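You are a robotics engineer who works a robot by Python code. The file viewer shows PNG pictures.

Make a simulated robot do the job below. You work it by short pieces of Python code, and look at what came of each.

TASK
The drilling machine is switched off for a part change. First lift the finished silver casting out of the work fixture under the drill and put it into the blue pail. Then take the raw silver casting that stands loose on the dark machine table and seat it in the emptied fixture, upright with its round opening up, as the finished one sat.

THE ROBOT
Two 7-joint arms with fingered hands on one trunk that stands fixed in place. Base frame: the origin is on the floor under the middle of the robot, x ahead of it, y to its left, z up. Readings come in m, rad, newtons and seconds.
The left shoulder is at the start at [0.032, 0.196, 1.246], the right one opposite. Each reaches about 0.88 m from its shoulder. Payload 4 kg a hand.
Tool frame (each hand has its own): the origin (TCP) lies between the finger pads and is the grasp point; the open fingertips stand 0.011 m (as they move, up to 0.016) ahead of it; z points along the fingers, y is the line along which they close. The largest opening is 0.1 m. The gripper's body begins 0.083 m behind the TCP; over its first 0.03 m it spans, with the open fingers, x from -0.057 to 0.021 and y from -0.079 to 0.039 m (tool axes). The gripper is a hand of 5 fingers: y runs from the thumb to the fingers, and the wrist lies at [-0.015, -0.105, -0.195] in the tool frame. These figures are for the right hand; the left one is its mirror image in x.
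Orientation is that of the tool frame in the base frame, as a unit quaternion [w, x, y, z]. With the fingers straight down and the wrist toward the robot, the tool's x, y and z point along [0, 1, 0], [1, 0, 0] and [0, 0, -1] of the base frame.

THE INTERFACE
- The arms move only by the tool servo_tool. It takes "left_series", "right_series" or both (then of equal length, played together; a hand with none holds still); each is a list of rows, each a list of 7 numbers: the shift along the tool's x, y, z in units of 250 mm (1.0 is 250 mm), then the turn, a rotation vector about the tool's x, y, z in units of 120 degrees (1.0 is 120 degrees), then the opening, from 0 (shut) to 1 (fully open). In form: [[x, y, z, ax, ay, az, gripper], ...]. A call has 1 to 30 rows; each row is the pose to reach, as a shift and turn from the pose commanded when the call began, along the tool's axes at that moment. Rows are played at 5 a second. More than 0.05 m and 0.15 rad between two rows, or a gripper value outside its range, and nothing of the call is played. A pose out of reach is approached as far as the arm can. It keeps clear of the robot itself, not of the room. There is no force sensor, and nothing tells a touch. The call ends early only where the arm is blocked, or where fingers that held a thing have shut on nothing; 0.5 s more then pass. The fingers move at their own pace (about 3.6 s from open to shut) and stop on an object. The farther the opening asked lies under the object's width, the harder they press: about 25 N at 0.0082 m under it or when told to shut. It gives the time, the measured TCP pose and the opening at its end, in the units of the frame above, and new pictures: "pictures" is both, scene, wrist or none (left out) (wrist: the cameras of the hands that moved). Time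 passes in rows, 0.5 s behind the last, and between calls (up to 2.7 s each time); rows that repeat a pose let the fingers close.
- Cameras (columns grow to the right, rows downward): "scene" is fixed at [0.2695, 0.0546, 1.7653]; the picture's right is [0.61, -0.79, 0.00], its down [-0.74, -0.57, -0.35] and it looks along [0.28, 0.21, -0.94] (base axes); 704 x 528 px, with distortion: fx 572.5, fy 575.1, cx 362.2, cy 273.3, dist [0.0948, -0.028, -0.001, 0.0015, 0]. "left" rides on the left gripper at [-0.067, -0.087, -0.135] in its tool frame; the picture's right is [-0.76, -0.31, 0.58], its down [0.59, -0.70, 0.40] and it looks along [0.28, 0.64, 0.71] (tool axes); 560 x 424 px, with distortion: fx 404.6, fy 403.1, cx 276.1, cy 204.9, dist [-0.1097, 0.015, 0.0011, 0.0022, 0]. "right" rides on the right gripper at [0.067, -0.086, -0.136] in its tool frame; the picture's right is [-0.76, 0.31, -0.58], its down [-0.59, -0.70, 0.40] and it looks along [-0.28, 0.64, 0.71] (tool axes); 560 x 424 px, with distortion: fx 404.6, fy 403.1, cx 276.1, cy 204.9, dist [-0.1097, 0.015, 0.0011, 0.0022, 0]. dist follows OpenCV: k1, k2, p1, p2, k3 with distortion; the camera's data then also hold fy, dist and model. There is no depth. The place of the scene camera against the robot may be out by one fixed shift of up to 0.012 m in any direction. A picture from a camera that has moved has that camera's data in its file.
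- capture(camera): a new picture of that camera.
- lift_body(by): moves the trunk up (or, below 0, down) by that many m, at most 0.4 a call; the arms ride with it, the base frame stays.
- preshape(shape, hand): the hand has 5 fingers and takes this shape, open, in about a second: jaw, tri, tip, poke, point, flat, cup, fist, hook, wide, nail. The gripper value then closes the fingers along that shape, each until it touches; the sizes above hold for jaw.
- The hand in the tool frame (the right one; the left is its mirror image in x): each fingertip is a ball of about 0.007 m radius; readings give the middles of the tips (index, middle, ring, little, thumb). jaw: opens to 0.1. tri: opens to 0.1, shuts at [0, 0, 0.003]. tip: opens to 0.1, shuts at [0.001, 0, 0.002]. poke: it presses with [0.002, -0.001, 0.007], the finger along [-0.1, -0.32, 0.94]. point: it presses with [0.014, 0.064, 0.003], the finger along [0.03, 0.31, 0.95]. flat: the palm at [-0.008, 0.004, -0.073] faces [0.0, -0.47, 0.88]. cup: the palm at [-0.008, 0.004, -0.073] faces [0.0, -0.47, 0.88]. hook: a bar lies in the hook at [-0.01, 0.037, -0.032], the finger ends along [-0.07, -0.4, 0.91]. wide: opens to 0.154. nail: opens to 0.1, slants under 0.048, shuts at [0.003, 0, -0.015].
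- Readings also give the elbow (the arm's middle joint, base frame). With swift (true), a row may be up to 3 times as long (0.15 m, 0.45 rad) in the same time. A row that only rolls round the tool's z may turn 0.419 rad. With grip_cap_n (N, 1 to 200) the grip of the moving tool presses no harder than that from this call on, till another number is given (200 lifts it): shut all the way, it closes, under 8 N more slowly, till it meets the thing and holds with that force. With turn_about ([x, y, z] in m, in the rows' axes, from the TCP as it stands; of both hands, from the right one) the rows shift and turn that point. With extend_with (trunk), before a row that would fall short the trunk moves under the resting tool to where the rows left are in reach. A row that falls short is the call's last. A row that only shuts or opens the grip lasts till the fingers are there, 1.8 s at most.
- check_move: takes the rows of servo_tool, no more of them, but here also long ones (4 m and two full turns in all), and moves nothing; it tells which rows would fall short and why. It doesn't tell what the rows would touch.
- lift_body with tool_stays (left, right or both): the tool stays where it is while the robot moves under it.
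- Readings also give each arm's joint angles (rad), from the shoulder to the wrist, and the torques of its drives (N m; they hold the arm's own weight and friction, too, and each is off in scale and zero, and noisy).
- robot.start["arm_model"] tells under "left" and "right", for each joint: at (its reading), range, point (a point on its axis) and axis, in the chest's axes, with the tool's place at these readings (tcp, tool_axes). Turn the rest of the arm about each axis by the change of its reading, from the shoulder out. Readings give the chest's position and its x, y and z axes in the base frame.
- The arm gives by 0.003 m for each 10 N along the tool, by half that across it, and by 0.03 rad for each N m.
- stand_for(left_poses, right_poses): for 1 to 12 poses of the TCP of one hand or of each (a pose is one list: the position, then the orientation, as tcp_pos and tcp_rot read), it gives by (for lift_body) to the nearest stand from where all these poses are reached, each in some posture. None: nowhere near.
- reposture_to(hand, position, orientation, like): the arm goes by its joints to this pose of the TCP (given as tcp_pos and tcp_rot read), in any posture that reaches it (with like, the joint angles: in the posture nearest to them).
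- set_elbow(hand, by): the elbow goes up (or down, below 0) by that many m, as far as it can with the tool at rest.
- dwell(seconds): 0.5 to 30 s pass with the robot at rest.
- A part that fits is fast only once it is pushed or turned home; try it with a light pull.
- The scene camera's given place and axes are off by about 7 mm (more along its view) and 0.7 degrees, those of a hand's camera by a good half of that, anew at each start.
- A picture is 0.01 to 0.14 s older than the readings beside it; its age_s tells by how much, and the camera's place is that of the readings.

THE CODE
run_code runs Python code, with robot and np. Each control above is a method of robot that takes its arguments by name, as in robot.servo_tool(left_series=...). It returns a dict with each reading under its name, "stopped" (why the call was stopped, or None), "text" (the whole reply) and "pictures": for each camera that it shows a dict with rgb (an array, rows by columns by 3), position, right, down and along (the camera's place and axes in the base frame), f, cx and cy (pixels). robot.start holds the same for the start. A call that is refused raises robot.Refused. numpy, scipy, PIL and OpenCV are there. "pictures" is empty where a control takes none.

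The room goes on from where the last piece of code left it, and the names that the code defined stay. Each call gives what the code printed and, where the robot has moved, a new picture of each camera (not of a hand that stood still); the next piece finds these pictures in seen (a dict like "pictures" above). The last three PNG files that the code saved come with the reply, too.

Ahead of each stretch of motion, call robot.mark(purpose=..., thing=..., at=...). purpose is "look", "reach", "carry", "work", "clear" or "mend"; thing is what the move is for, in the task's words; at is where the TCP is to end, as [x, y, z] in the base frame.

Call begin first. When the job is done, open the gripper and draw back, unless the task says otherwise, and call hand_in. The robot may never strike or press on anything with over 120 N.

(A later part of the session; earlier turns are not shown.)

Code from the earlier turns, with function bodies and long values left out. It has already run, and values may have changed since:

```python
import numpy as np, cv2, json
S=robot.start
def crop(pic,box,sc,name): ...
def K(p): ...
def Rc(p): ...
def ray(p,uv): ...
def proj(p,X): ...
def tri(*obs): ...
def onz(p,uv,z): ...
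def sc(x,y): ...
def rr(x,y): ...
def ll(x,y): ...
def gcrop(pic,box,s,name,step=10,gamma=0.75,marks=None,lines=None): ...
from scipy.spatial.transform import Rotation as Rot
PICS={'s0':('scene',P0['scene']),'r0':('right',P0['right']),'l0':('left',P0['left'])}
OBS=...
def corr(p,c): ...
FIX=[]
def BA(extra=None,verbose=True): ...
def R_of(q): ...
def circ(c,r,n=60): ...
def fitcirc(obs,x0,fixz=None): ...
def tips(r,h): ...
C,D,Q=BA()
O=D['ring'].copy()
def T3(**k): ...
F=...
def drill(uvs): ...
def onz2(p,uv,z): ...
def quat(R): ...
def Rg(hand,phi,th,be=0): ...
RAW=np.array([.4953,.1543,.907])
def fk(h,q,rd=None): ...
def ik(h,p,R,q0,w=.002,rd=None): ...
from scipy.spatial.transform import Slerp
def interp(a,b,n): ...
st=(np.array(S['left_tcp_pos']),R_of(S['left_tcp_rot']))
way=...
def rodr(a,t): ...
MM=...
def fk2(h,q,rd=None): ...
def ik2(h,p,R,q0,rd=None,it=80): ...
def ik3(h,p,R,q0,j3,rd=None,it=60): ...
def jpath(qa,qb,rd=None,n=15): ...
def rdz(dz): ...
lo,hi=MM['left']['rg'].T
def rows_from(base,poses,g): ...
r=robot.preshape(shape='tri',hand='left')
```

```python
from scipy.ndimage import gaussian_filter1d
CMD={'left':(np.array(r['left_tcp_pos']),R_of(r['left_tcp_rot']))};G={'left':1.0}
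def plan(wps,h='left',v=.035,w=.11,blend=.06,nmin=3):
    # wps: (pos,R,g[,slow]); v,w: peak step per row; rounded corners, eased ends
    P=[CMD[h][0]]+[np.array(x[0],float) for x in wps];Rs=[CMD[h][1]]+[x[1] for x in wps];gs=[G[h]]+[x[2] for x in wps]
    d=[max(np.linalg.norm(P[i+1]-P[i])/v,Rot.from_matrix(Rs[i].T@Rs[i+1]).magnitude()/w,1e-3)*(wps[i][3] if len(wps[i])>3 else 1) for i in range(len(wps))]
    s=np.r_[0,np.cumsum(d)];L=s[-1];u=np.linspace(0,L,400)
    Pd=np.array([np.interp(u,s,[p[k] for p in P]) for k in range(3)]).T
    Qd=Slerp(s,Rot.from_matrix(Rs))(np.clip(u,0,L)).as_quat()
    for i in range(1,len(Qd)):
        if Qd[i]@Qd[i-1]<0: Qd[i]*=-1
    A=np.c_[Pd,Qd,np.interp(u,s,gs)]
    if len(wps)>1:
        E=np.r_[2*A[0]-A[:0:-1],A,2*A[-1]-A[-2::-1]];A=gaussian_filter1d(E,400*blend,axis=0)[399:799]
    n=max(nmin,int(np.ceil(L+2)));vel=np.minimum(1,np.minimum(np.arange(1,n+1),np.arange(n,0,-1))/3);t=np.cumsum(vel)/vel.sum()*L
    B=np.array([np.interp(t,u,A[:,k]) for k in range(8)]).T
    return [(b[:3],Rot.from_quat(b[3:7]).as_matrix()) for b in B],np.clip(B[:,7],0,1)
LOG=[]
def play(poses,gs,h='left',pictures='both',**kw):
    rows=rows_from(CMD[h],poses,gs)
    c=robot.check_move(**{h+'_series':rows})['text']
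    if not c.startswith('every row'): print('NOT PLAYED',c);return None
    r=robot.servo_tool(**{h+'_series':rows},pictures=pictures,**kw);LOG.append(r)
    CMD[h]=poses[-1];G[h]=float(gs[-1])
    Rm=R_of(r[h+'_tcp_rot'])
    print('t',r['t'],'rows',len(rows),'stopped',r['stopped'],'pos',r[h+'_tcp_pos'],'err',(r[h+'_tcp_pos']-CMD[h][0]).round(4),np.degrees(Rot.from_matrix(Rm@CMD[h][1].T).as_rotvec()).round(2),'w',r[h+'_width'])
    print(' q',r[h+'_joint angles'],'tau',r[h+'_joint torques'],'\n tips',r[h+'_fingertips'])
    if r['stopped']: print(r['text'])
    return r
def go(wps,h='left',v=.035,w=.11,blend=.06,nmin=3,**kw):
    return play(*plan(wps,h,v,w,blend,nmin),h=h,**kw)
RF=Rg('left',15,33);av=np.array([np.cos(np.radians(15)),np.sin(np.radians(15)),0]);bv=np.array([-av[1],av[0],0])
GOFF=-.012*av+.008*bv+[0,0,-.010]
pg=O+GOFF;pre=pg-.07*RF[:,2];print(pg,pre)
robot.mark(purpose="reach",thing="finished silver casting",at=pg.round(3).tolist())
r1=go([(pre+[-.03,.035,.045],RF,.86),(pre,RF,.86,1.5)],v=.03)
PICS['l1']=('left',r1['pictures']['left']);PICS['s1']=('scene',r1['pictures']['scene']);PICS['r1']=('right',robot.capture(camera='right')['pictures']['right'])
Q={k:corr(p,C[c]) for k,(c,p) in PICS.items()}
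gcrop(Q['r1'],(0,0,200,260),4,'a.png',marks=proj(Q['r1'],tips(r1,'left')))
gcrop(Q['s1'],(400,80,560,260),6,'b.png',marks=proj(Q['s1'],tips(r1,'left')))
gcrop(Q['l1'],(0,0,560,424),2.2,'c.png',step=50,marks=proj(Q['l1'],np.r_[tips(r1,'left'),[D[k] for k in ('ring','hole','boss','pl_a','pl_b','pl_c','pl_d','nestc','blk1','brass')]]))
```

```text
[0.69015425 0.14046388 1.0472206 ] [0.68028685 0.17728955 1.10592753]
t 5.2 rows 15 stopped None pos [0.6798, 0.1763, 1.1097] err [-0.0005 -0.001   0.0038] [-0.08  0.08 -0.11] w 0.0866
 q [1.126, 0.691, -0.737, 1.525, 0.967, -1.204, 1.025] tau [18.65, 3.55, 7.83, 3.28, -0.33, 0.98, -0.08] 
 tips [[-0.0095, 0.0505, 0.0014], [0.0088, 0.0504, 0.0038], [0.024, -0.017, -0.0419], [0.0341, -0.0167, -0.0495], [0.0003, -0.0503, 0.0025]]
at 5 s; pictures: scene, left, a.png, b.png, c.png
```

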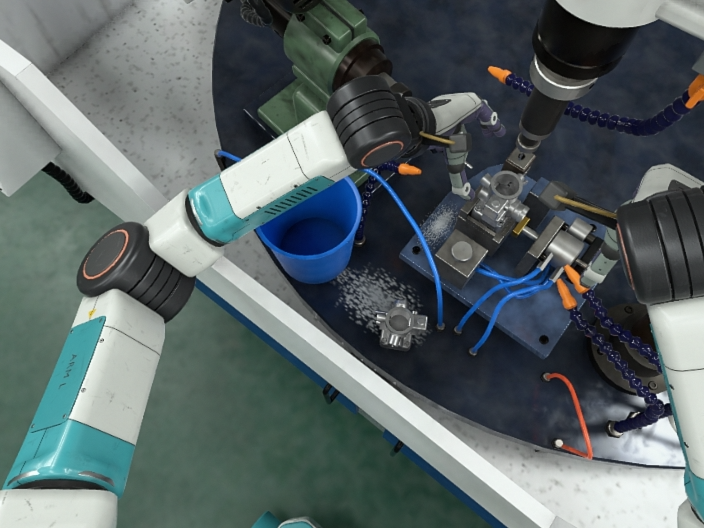

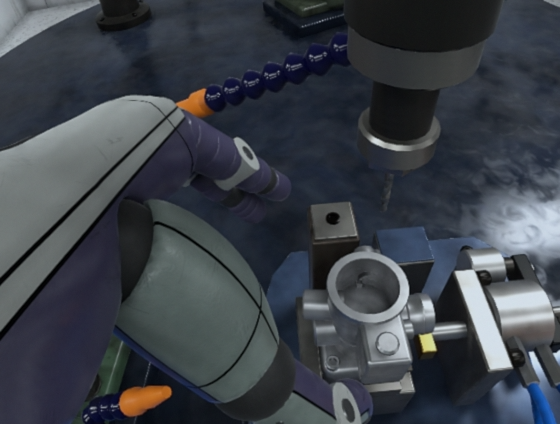

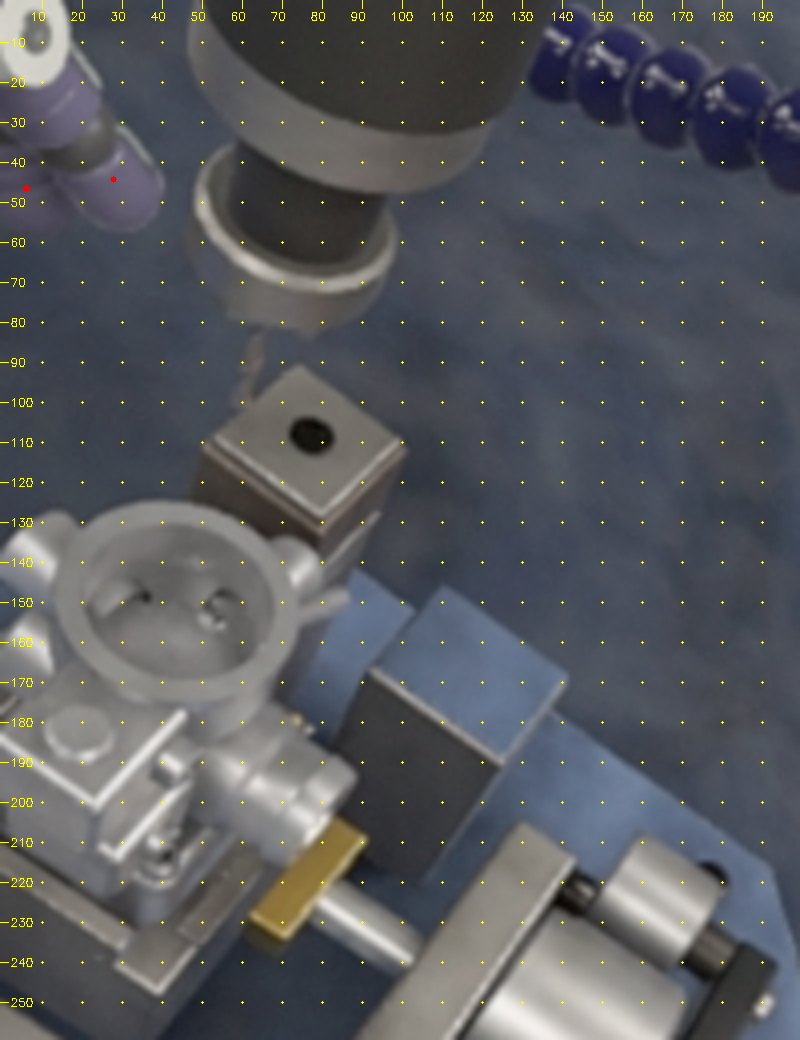

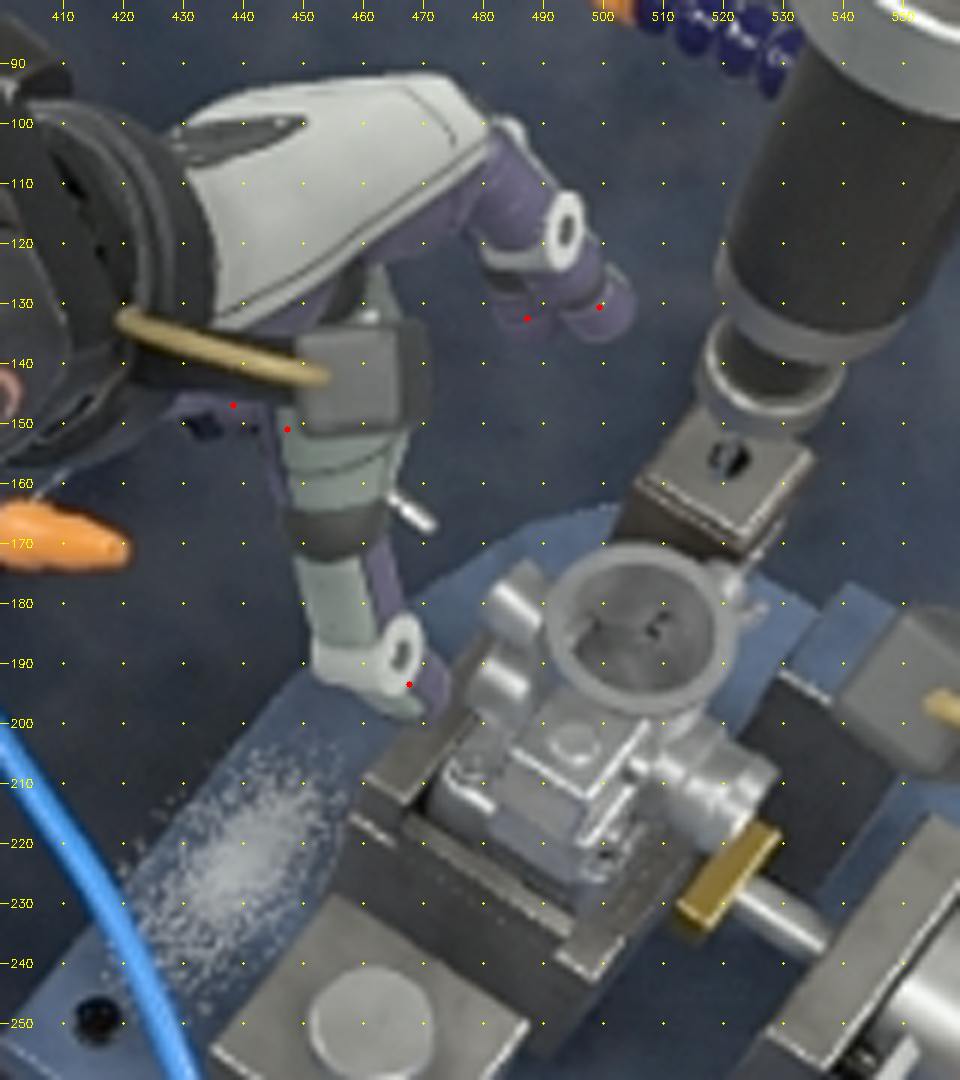

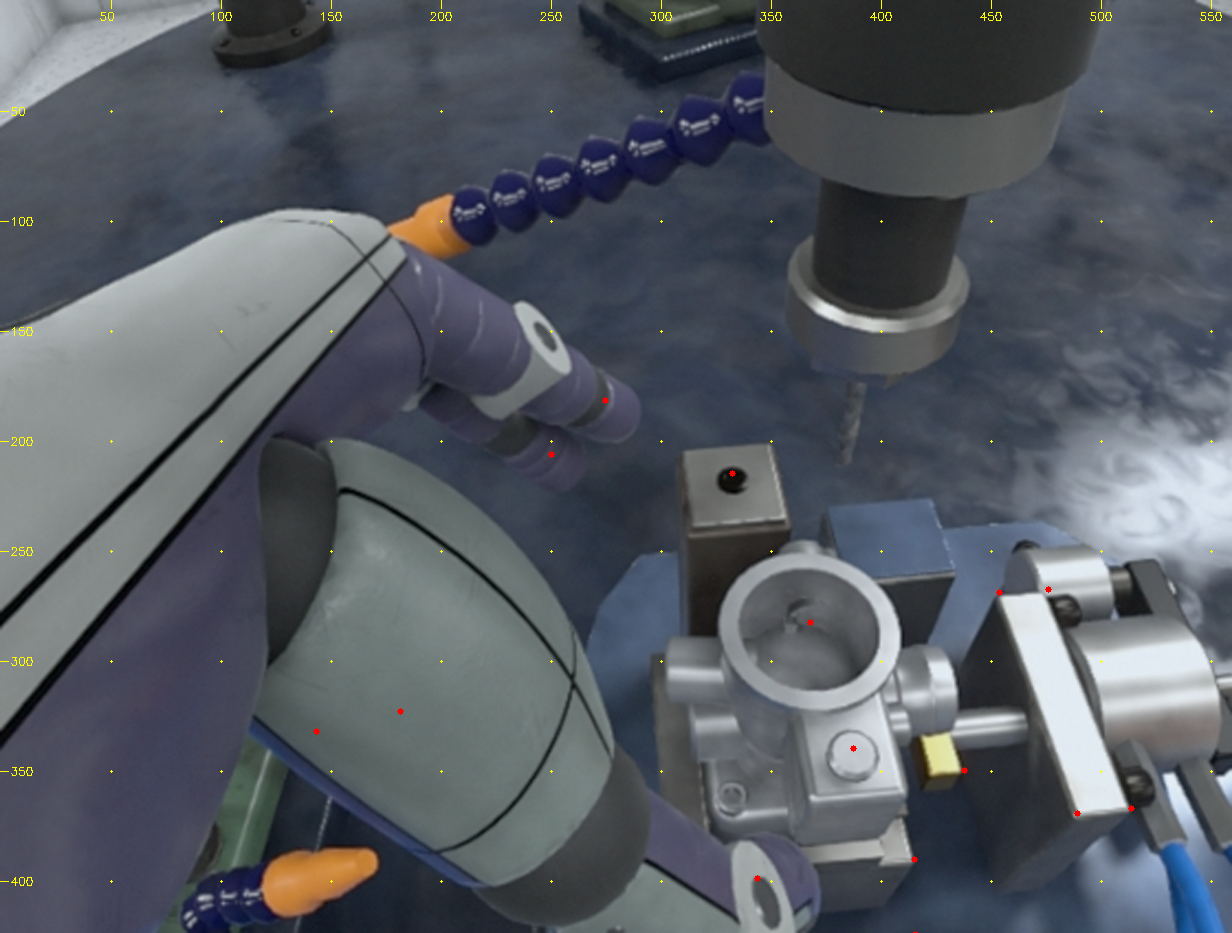

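```python
print(r1['text'])
c_=robot.capture(camera='left');print(c_['text'][:300]); print(c_['pictures']['left']['position'],r1['pictures']['left']['position'])
gcrop(Q['l1'],(290,195,450,415),6,'a.png',step=10)
gcrop(Q['l1'],(400,215,560,415),6,'b.png',step=10)
```

```text
t: 5.2
left_tcp_pos: [0.6798, 0.1763, 1.1097]
left_tcp_rot: [0.225, 0.584, 0.76, -0.174]
left_width: 0.0866
left_shape: tri
left_fingertips: [[-0.0095, 0.0505, 0.0014], [0.0088, 0.0504, 0.0038], [0.024, -0.017, -0.0419], [0.0341, -0.0167, -0.0495], [0.0003, -0.0503, 0.0025]]
left_joint angles: [1.126, 0.691, -0.737, 1.525, 0.967, -1.204, 1.025]
left_joint torques: [18.65, 3.55, 7.83, 3.28, -0.33, 0.98, -0.08]
left_elbow: [0.2904, 0.4018, 1.1372]
right_tcp_pos: [0.6227, -0.0065, 1.2159]
right_tcp_rot: [0.001, 0.707, 0.707, 0.0]
right_width: 0.1
right_shape: jaw
right_fingertips: [[0.0059, 0.055, -0.0005], [-0.0113, 0.0579, 0.0034], [-0.0279, 0.0566, 0.0008], [-0.043, 0.0523, -0.0206], [0.0003, -0.0583, 0.0035]]
right_joint angles: [1.52, 0.197, -0.904, 1.403, 0.756, -1.813, 0.845]
right_joint torques: [20.8, -0.76, 6.29, 1.89, -0.68, 0.84, 0.07]
right_elbow: [0.3708, -0.2392, 1.233]
left joints allow a turn about the tool's z of: [1.745, -1.745]
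trunk travel left (down, up): [-0.443, 0.303]
chest position: [0.0118, -0.0004, 1.2457]
chest axes: [[0.9992, -0.003, -0.0388], [0.003, 1.0, 0.0001], [0.0388, -0.0002, 0.9992]]
taken
[0.5922 0.1696 1.2593] [0.5922 0.1696 1.2593]
at 5 s; pictures: a.png, b.png
```

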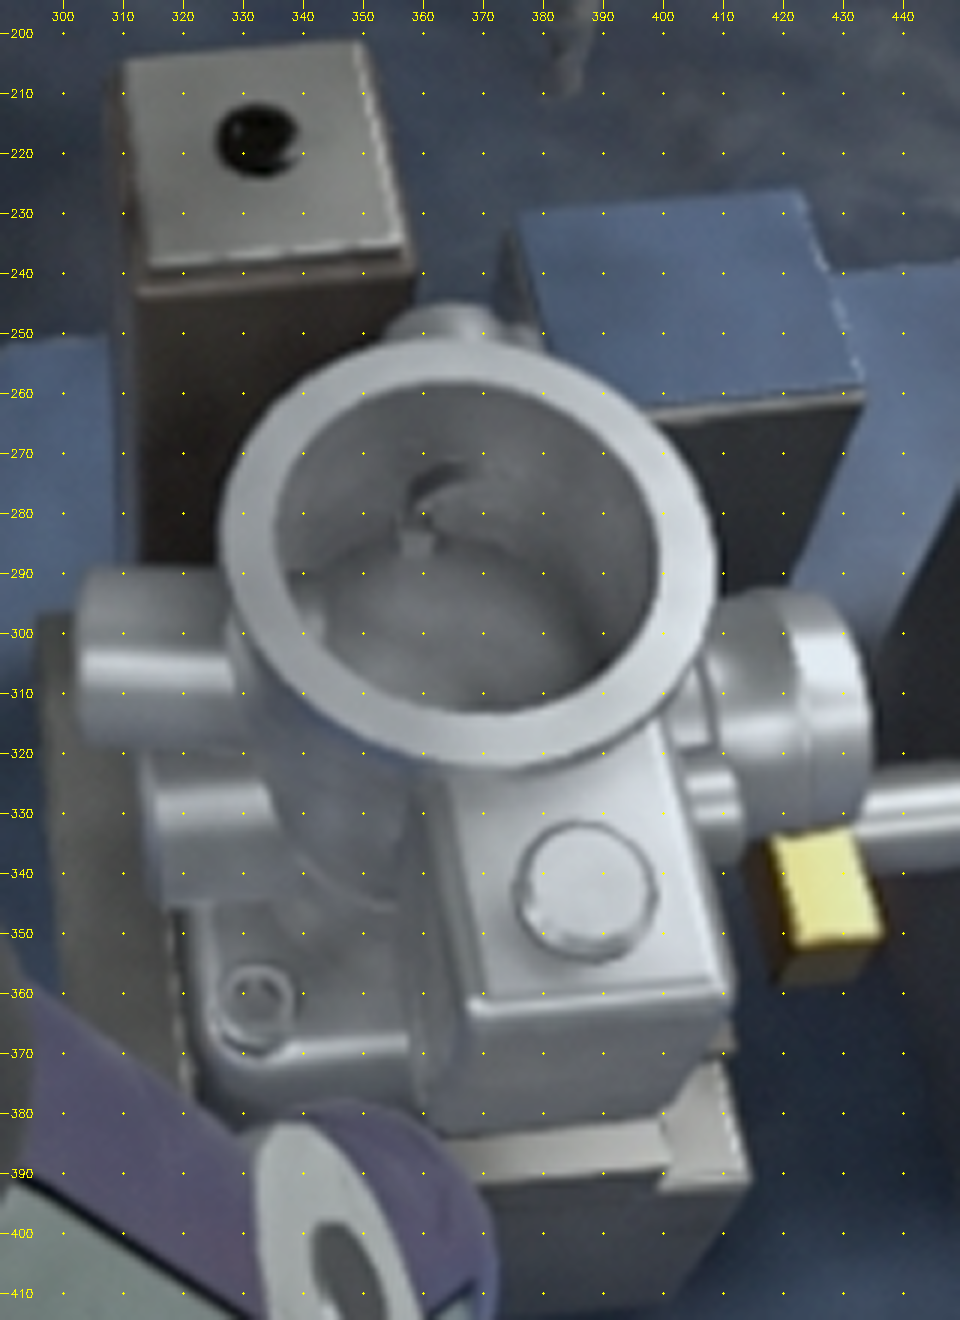

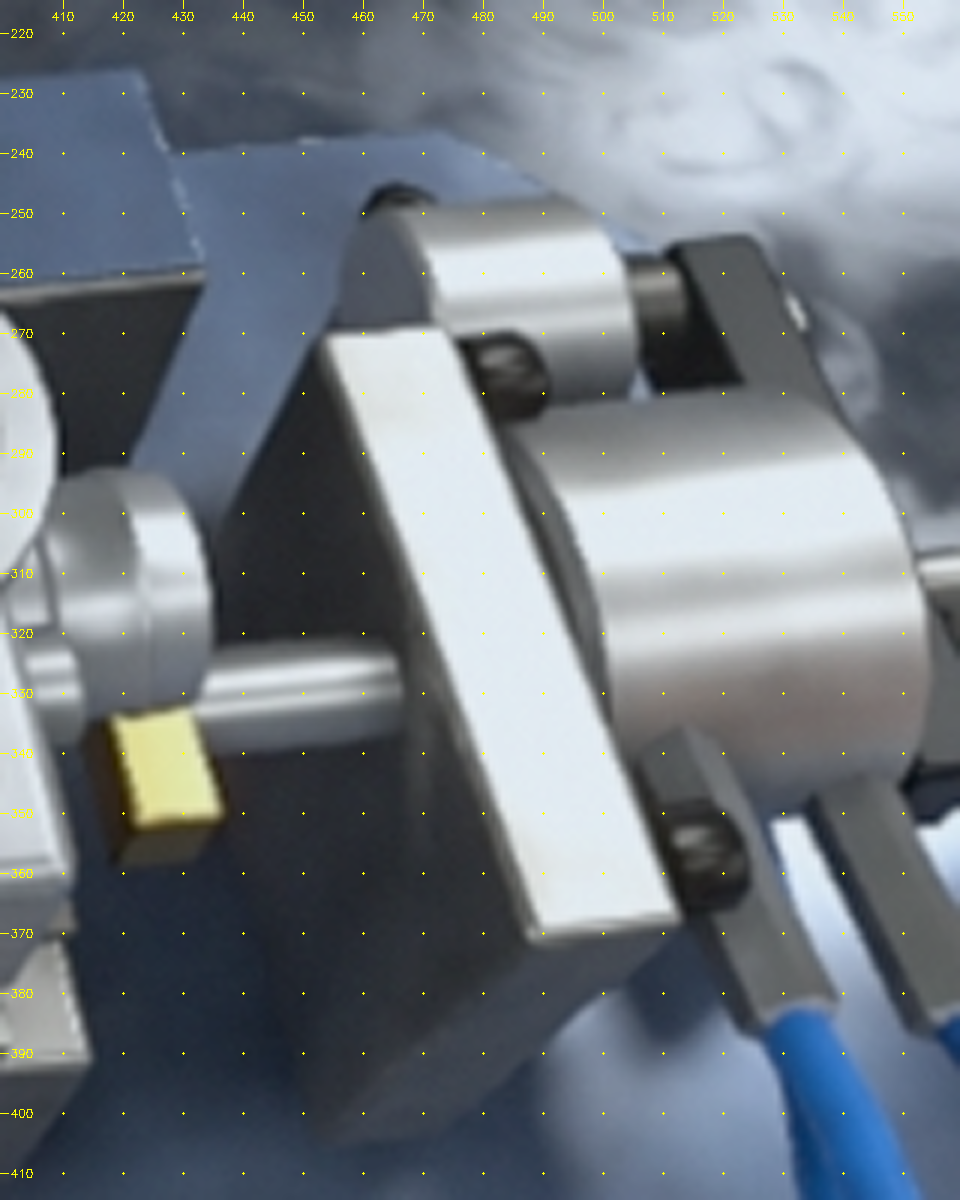

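```python
for n,uv in {'ring':(367.5,285.3),'hole':(332.3,217.7),'boss':(387.2,342.5),'pl_a':(453.5,270.3),'pl_b':(473.3,268.8),'pl_c':(512.8,368),'pl_d':(488.3,371.3),'nestc':(414.5,391.2),'brass':(436.8,350.8),'post':(357,236)}.items(): OBS[n]['l1']=uv
OBS['blkTR']=dict(F['blkTR'],l1=(410,359.5));OBS['blkTL']=dict(F['blkTL'],l1=(368,362))
OBS['blue2']=dict(F['blue2'],l1=(433.5,259.5));OBS['railRfi']=dict(F['railRfi'],l1=(399,393))
OBS['flscrewL']=dict(F['flscrewL'],l1=(332,361))
T1=tips(r1,'left')
FIX[:]=FIX[:9]+[('l1',T1[0],(277,186),3),('l1',T1[1],(252,210),3),('r1',T1[0],(30,47),2),('s1',T1[0],(500,131),1),('s1',T1[4],(468.5,194),1)]
C,D,Q=BA()
ringfit=fitcirc([(Q['s0'],[(490.5,184),(506,170),(522.5,184),(506,198.3)]),(Q['r0'],[(14.4,150),(43,126.8),(75.5,153),(46,177.8)]),(Q['l0'],[(415.3,49),(440,29.5),(454.3,40),(428,59.6)]),(Q['l1'],[(326.2,284),(364,250.6),(409,289),(372,322.5)])],[.7,.13,1.06,.022]);print(ringfit)
O=ringfit[0][:3]
print('bit',T3(s0=(519.5,159),r0=(61,104),l1=(383.5,211)))
print('rearboss',T3(s0=(520,173),r0=(74,135.5),l1=(366,245)))
# casting model overlay
def cyl(p0,p1,r):
    p0,p1=np.array(p0,float),np.array(p1,float);a=(p1-p0)/np.linalg.norm(p1-p0);u=np.cross(a,[0,0,1.]) if abs(a[2])<.9 else np.array([1.,0,0]);u/=np.linalg.norm(u);v=np.cross(a,u)
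    t=np.linspace(0,2*np.pi,25)[:,None];c=r*(np.cos(t)*u+np.sin(t)*v);return [p0+c,p1+c]
def rect(x0,x1,y0,y1,z): return [np.array([[x0,y0,z],[x1,y0,z],[x1,y1,z],[x0,y1,z],[x0,y0,z]])]
def model():
    return [circ([0,0,0],.0223)]+rect(-.042,-.02,-.0145,.0075,-.005)+cyl([.005,.02,-.025],[.005,.036,-.025],.0085)+cyl([.02,-.005,-.018],[.036,-.005,-.018],.006)+cyl([0,-.025,-.045],[0,-.045,-.045],.013)+rect(-.026,.026,-.026,.026,-.064)
def over(k,box,s,name,p,R,marks=None,extra=[]):
    gcrop(Q[k],box,s,name,step=10,lines=[proj(Q[k],L@R.T+p) for L in model()]+[proj(Q[k],L) for L in extra],marks=marks)
Rz=lambda a:Rot.from_euler('z',a,degrees=True).as_matrix()
rawfit=fitcirc([(Q['s0'],[(385.3,320),(399.5,306.2),(413.3,320),(399,333.6)]),(Q['l0'],[(538,232),(550,249.3),(549,216.5),(541,223),(542,243)])],[.48,.13,.92,.022]);print(rawfit);RAW=rawfit[0][:3]
over('l1',(290,225,450,400),5,'a.png',O,np.eye(3));over('r0',(0,115,110,260),6,'b.png',O,np.eye(3));over('s0',(368,292,436,358),12,'c.png',RAW,Rz(119))
```

```text
scene [-0.0043  0.0024 -0.007   0.0051 -0.0029  0.0085]
right [ 0.0046 -0.0009 -0.0013  0.0041  0.0086 -0.0025]
left [-0.0066  0.0002  0.0044  0.0112  0.0075  0.0021]
ring [0.7022 0.1364 1.058 ] {'s0': 0.6, 'r0': 0.2, 'l0': 0.4, 'l1': 0.0}
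hole [0.7644 0.1468 1.0415] {'s0': 0.1, 'r0': 0.2, 'l0': 0.2, 'l1': 0.2}
boss [0.6697 0.1324 1.0569] {'s0': 0.3, 'r0': 0.1, 'l0': 0.1, 'l1': 0.0}
knob [0.6165 0.1367 0.9813] {'s0': 0.2, 'l0': 0.2}
blk1 [0.645  0.1072 0.972 ] {'s0': 0.2, 'r0': 0.1, 'l0': 0.3}
blk2 [0.5913 0.1073 0.9715] {'s0': 0.1, 'l0': 0.1}
blk3 [0.591  0.1655 0.9719] {'s0': 0.0, 'l0': 0.0}
blk4 [0.6446 0.1654 0.9723] {'s0': 0.1, 'l0': 0.1}
pl_c [0.6675 0.0434 0.9949] {'s0': 0.2, 'r0': 0.2, 'l0': 0.1, 'l1': 0.1}
pl_d [0.6676 0.0594 0.9947] {'s0': 0.5, 'r0': 0.4, 'l0': 0.1, 'l1': 0.3}
pl_a [0.7422 0.0587 0.9945] {'s0': 0.3, 'r0': 0.1, 'l0': 0.8, 'l1': 0.1}
pl_b [0.743  0.0424 0.9924] {'s0': 0.1, 'r0': 0.2, 'l0': 1.3, 'l1': 0.2}
nestc [0.6672 0.1015 0.9675] {'s0': 0.2, 'r0': 0.1, 'l0': 0.1, 'l1': 0.0}
h1 [0.6031 0.2028 0.9135] {'s0': 0.2, 'l0': 0.2}
h2 [ 0.6024 -0.0359  0.9135] {'s0': 0.0, 'r0': 0.0}
noz1 [0.6404 0.0045 1.0297] {'s0': 0.1, 'r0': 0.0}
noz2 [0.6557 0.0077 1.0437] {'s0': 0.3, 'r0': 0.1}
noz3 [0.8177 0.2541 1.0975] {'s0': 0.1, 'l0': 0.1}
noz4 [0.6656 0.2522 1.0239] {'s0': 0.1, 'l0': 0.1}
sidebit [0.7118 0.1942 1.0307] {'s0': 0.0, 'l0': 0.0}
gr [0.5467 0.0361 0.8295] {'s0': 0.1, 'r0': 0.1}
colbolt [ 0.7592 -0.1247  0.8451] {'s0': 0.3, 'r0': 0.3}
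green [0.7765 0.3552 0.8687] {'s0': 0.1, 'l0': 0.1}
brass [0.6865 0.0856 0.9876] {'s0': 1.2, 'r0': 0.2, 'l0': 0.2, 'l1': 0.1}
post [0.7487 0.1328 1.0405] {'s0': 1.1, 'r0': 0.4, 'l1': 0.7}
blkTR [0.6614 0.1221 1.0527] {'s0': 0.7, 'r0': 0.3, 'l0': 0.0, 'l1': 0.0}
blkTL [0.662  0.1431 1.0526] {'s0': 0.5, 'r0': 0.2, 'l0': 0.2, 'l1': 0.4}
blue2 [0.7514 0.0714 0.9968] {'r0': 0.6, 'l0': 0.2, 'l1': 0.2}
railRfi [0.6667 0.1126 0.9686] {'s0': 0.1, 'r0': 0.2, 'l0': 0.5, 'l1': 0.4}
flscrewL [0.6837 0.1561 0.9947] {'s0': 1.0, 'l0': 0.6, 'l1': 0.4}
(array([0.7031, 0.1363, 1.0579, 0.0223]), np.float64(0.0006))
bit (array([0.7036, 0.1357, 1.1213]), array([ 0.0005, -0.0006,  0.0634]), 0.0009)
rearboss (array([0.7324, 0.1313, 1.0533]), array([ 0.0293, -0.005 , -0.0046]), 0.0005)
(array([0.4935, 0.1546, 0.9083, 0.0219]), np.float64(0.0005))
at 5 s; pictures: a.png, b.png, c.png
```

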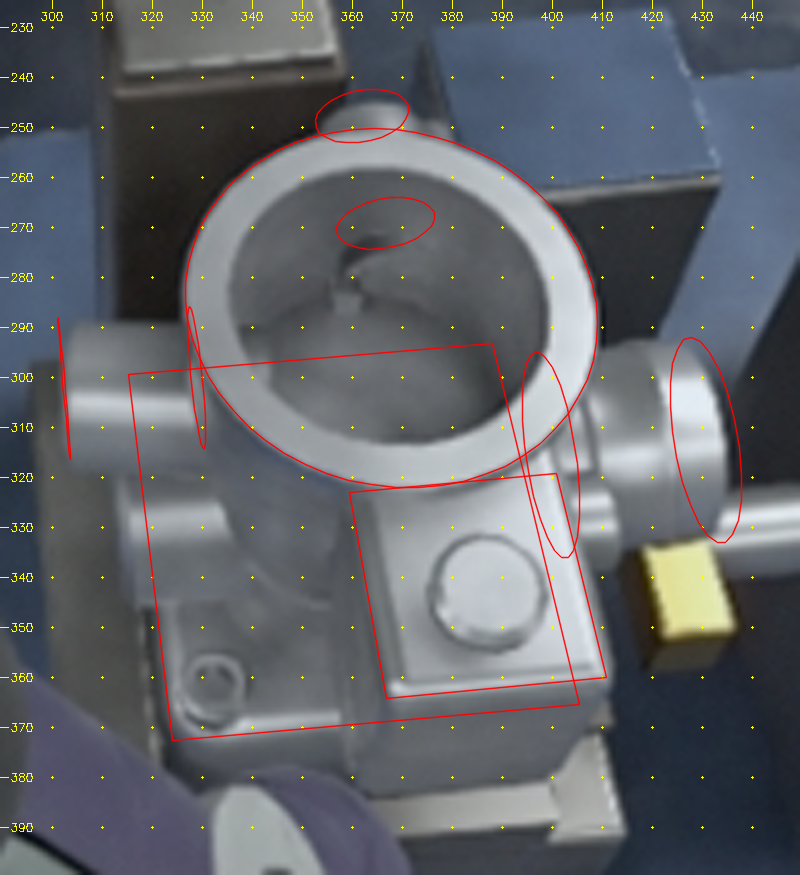

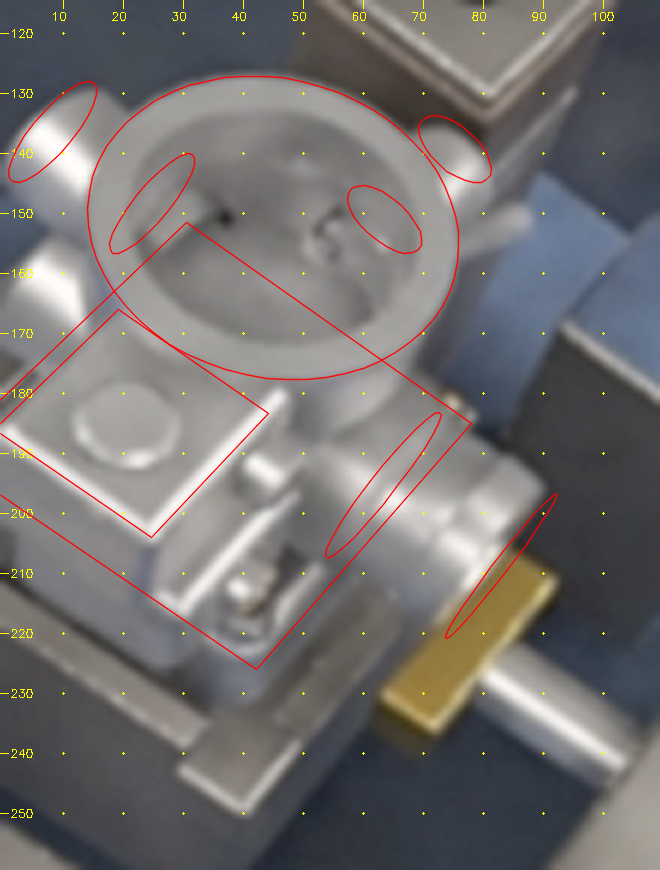

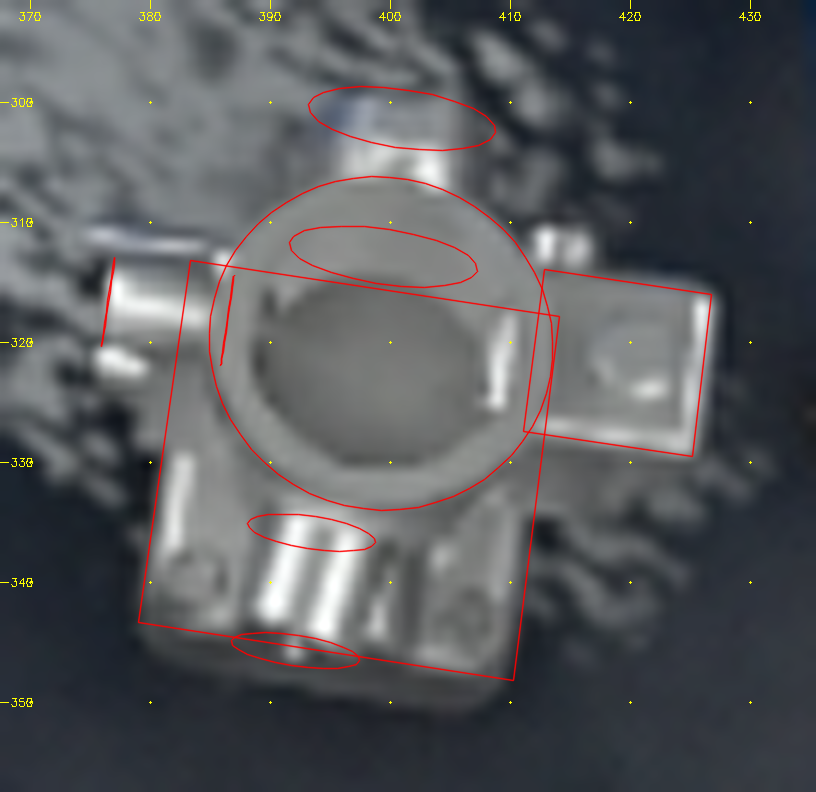

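```python
def sync(r,h='left'): CMD[h]=(np.array(r[h+'_tcp_pos']),CMD[h][1])
def grab(r,n,right=True):
    global Q
    for k,c in (('l','left'),('s','scene'),('r','right')):
        p=r['pictures'].get(c) or robot.capture(camera=c)['pictures'][c]
        PICS[k+str(n)]=(c,p)
    Q={k:corr(p,C[c]) for k,(c,p) in PICS.items()}
sync(r1)
O=np.array([.7028,.1363,1.058])
GOFF=-.011*av+.008*bv+[0,0,-.0115];pg=O+GOFF;print(pg)
r2=go([(pg,RF,.80)],v=.013)
grab(r2,2)
over('r2',(0,0,200,260),4,'a.png',O,np.eye(3),marks=proj(Q['r2'],tips(r2,'left')))
over('s2',(420,100,560,260),6,'b.png',O,np.eye(3),marks=proj(Q['s2'],tips(r2,'left')))
over('l2',(180,120,460,424),3.5,'c.png',O,np.eye(3),marks=proj(Q['l2'],tips(r2,'left')))
print((tips(r2,'left')-O).round(4))
```

```text
[0.69010426 0.1411804  1.0465    ]
t 7.2 rows 8 stopped None pos [0.6901, 0.1409, 1.0443] err [-0.     -0.0003 -0.0022] [-0.01  0.17 -0.13] w 0.0756
 q [1.045, 0.607, -0.78, 1.475, 0.857, -1.103, 1.056] tau [20.18, 2.96, 7.23, 3.73, -0.38, 0.93, 0.0] 
 tips [[-0.009, 0.0472, 0.0021], [0.0093, 0.0476, 0.0026], [0.0239, -0.0162, -0.0412], [0.0336, -0.0155, -0.0495], [0.0003, -0.0483, 0.0017]]
[[ 0.0352  0.0083 -0.0107]
 [ 0.0316  0.023  -0.0211]
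 [-0.0392  0.0415  0.0079]
 [-0.0418  0.0539  0.0096]
 [-0.0592 -0.0084 -0.0152]]
at 7 s; pictures: scene, left, a.png, b.png, c.png
```

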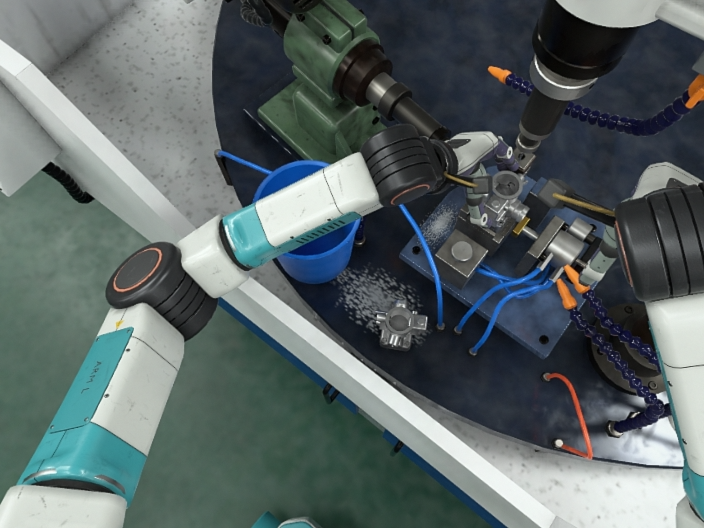

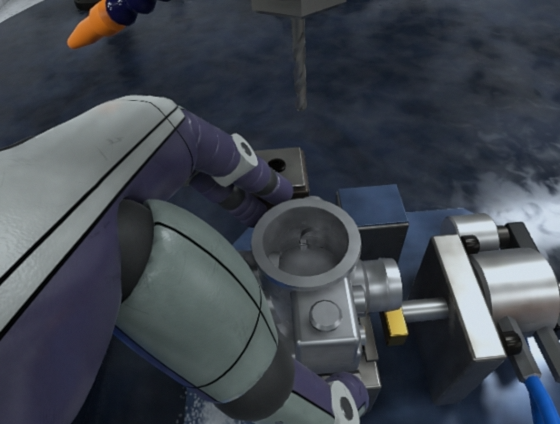

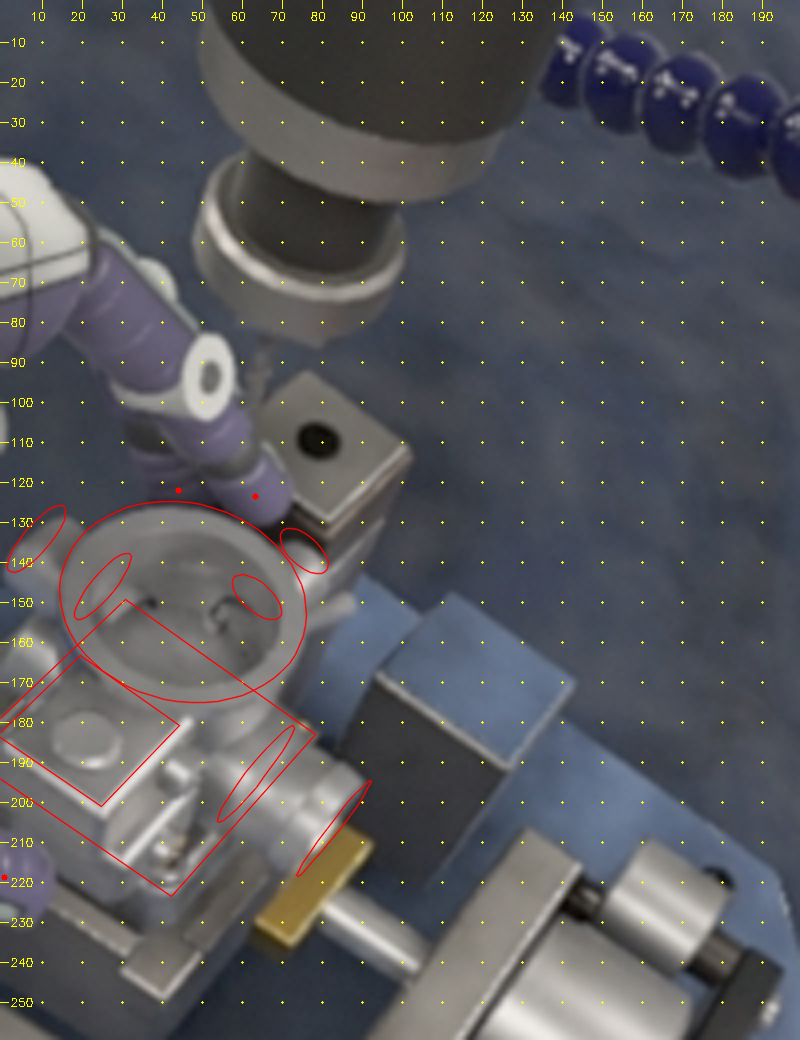

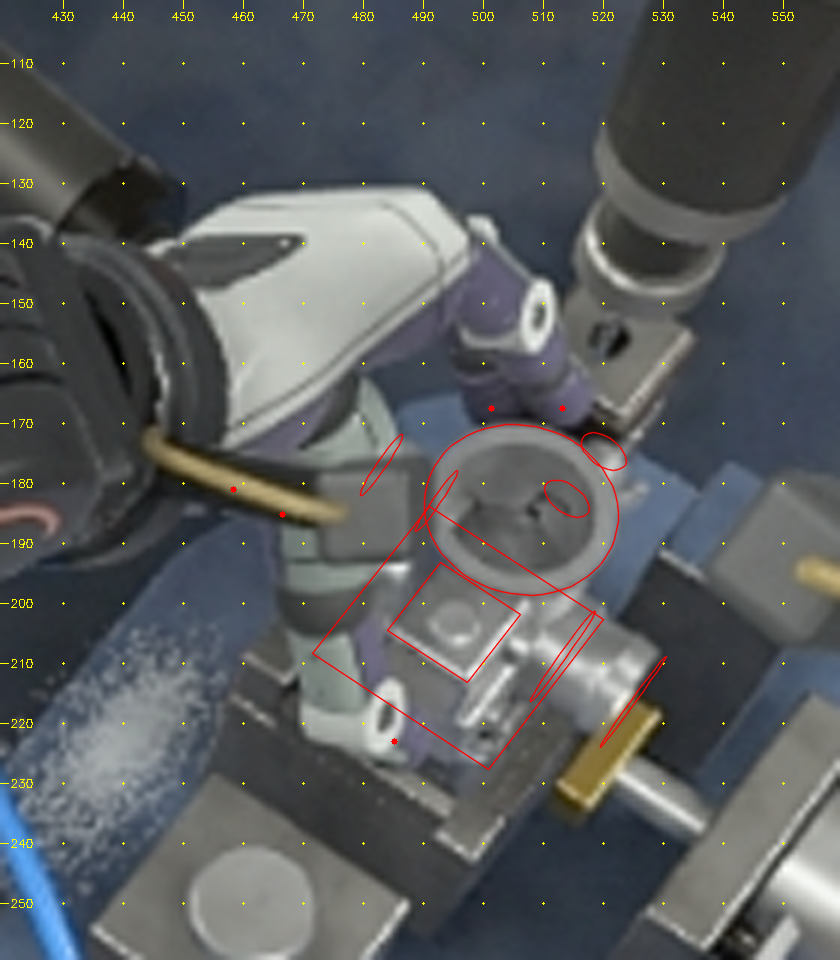

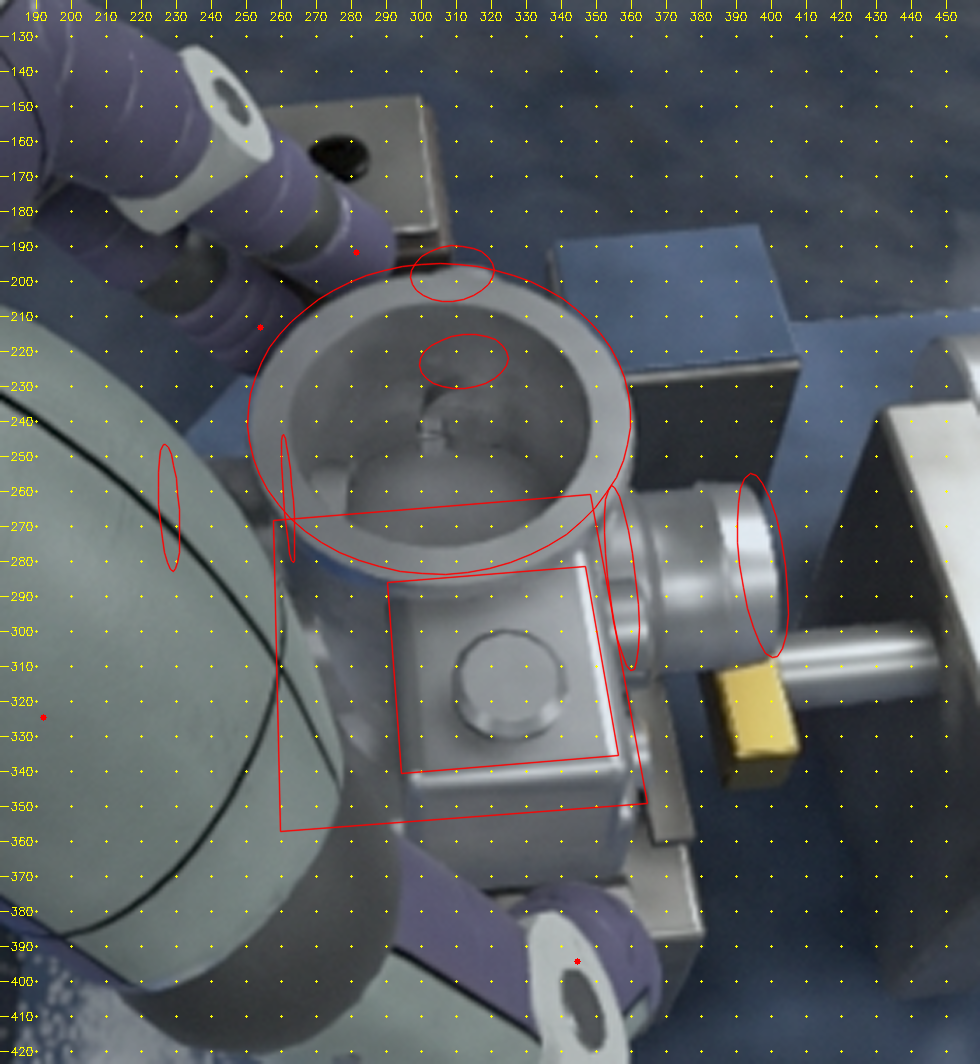

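```python
r3=play([CMD['left']]*2,[0,0],grip_cap_n=20)
grab(r3,3)
over('r3',(0,60,200,260),4,'a.png',O,np.eye(3),marks=proj(Q['r3'],tips(r3,'left')))
over('s3',(420,100,560,260),6,'b.png',O,np.eye(3),marks=proj(Q['s3'],tips(r3,'left')))
over('l3',(180,120,460,424),3.5,'c.png',O,np.eye(3),marks=proj(Q['l3'],tips(r3,'left')))
print((tips(r3,'left')-O).round(4))
```

```text
t 9.5 rows 2 stopped None pos [0.6907, 0.1414, 1.046] err [ 0.0006  0.0002 -0.0005] [-0.01  0.17 -0.13] w 0.0493
 q [1.045, 0.609, -0.778, 1.477, 0.859, -1.103, 1.056] tau [18.17, 2.75, 6.46, 3.34, -0.22, 0.5, -0.14] 
 tips [[-0.0085, 0.0324, 0.0035], [0.0084, 0.028, 0.0025], [0.0231, -0.0192, -0.0491], [0.0314, -0.0172, -0.0578], [0.0007, -0.0373, 0.0045]]
[[ 0.0215  0.0047 -0.0104]
 [ 0.0135  0.0178 -0.0187]
 [-0.0424  0.0447  0.0167]
 [-0.0435  0.0566  0.0195]
 [-0.0477 -0.0063 -0.016 ]]
at 10 s; pictures: scene, left, a.png, b.png, c.png
```

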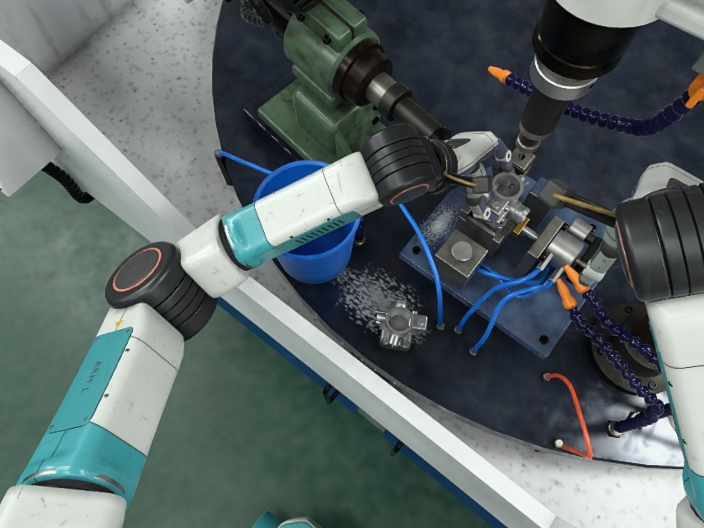

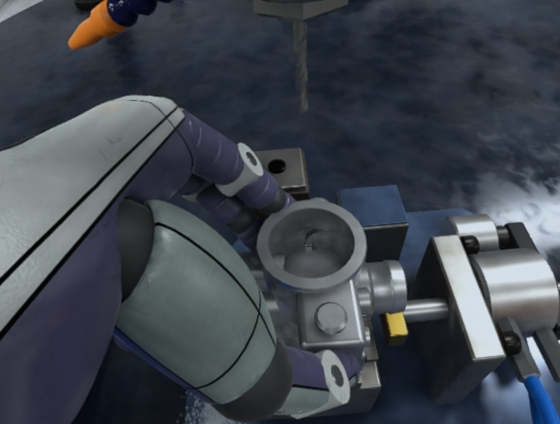

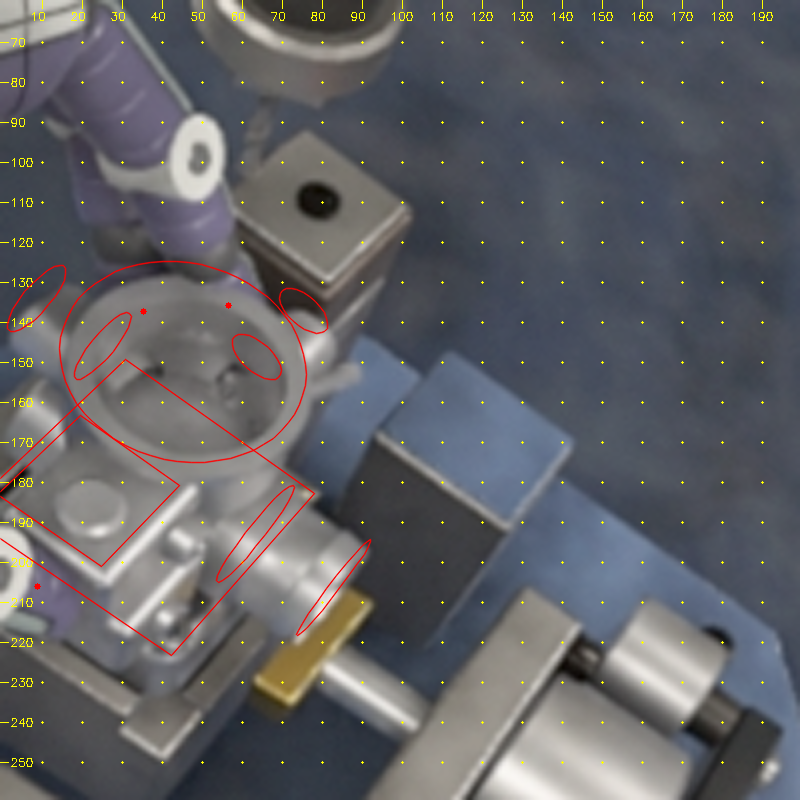

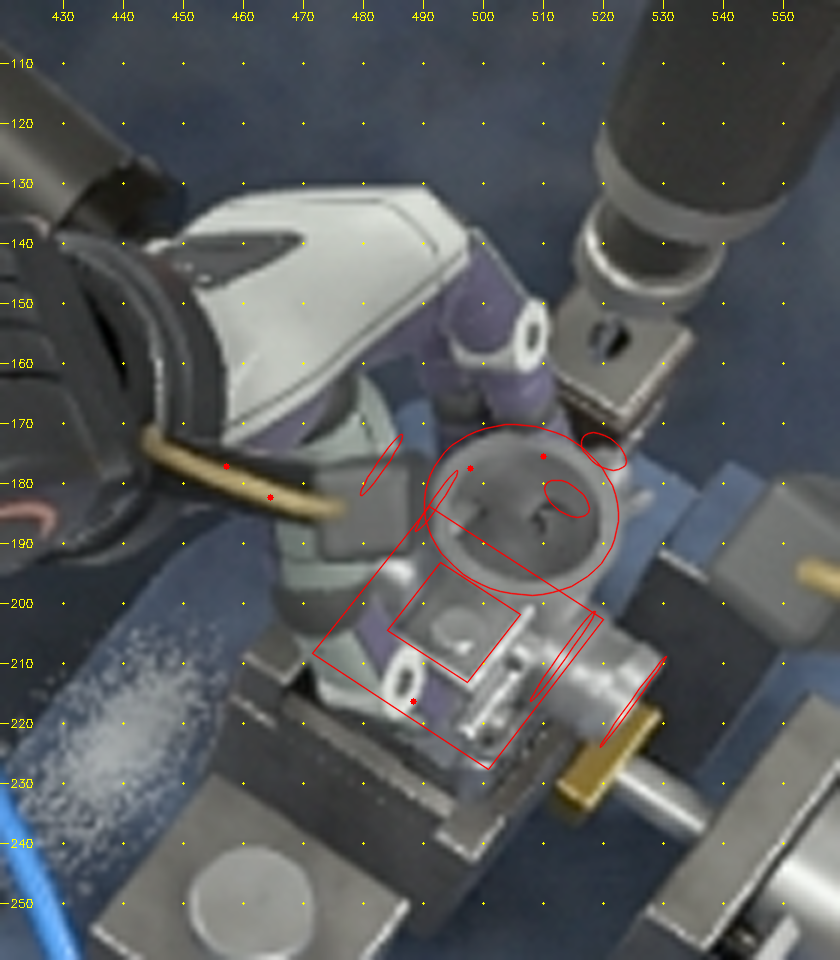

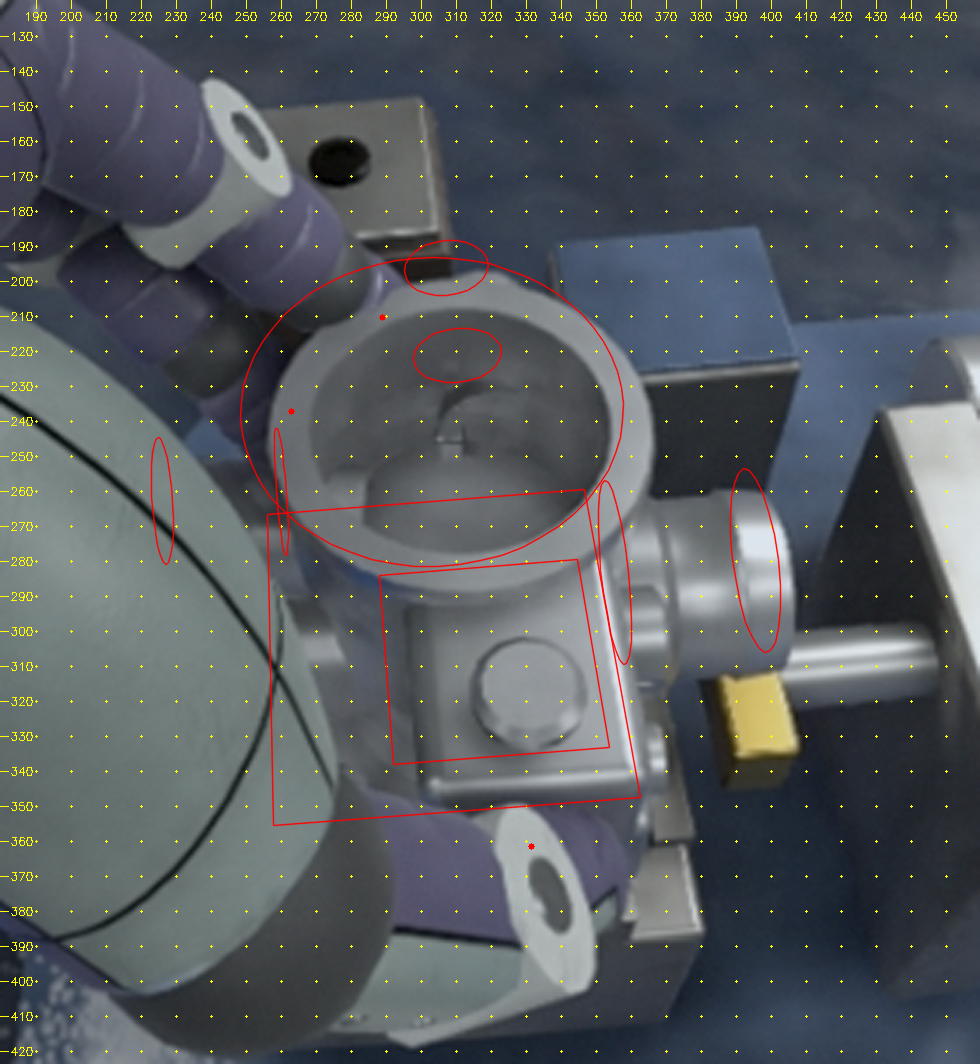

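```python
robot.mark(purpose="carry",thing="finished silver casting",at=[0.53,0.35,0.91])
r4=go([(pg+[0,0,.024],RF,0)],v=.007)
grab(r4,4)
Ol=O+[-.001,-.002,.024]
over('r4',(0,0,200,260),4,'a.png',Ol,np.eye(3),marks=proj(Q['r4'],tips(r4,'left')))
over('s4',(420,100,560,260),6,'b.png',Ol,np.eye(3),marks=proj(Q['s4'],tips(r4,'left')))
over('l4',(180,120,460,424),3.5,'c.png',Ol,np.eye(3),marks=proj(Q['l4'],tips(r4,'left')))
```

```text
t 11.1 rows 6 stopped None pos [0.6913, 0.1407, 1.069] err [ 0.0012 -0.0005 -0.0015] [ 0.03  0.04 -0.01] w 0.0487
 q [1.093, 0.616, -0.787, 1.485, 0.883, -1.14, 1.068] tau [21.08, 2.52, 8.38, 4.14, -0.27, 1.15, 0.01] 
 tips [[-0.0085, 0.0324, 0.0035], [0.0091, 0.0287, 0.0034], [0.023, -0.0192, -0.054], [0.032, -0.0172, -0.062], [0.0007, -0.0373, 0.0045]]
at 11 s; pictures: scene, left, a.png, b.png, c.png
```

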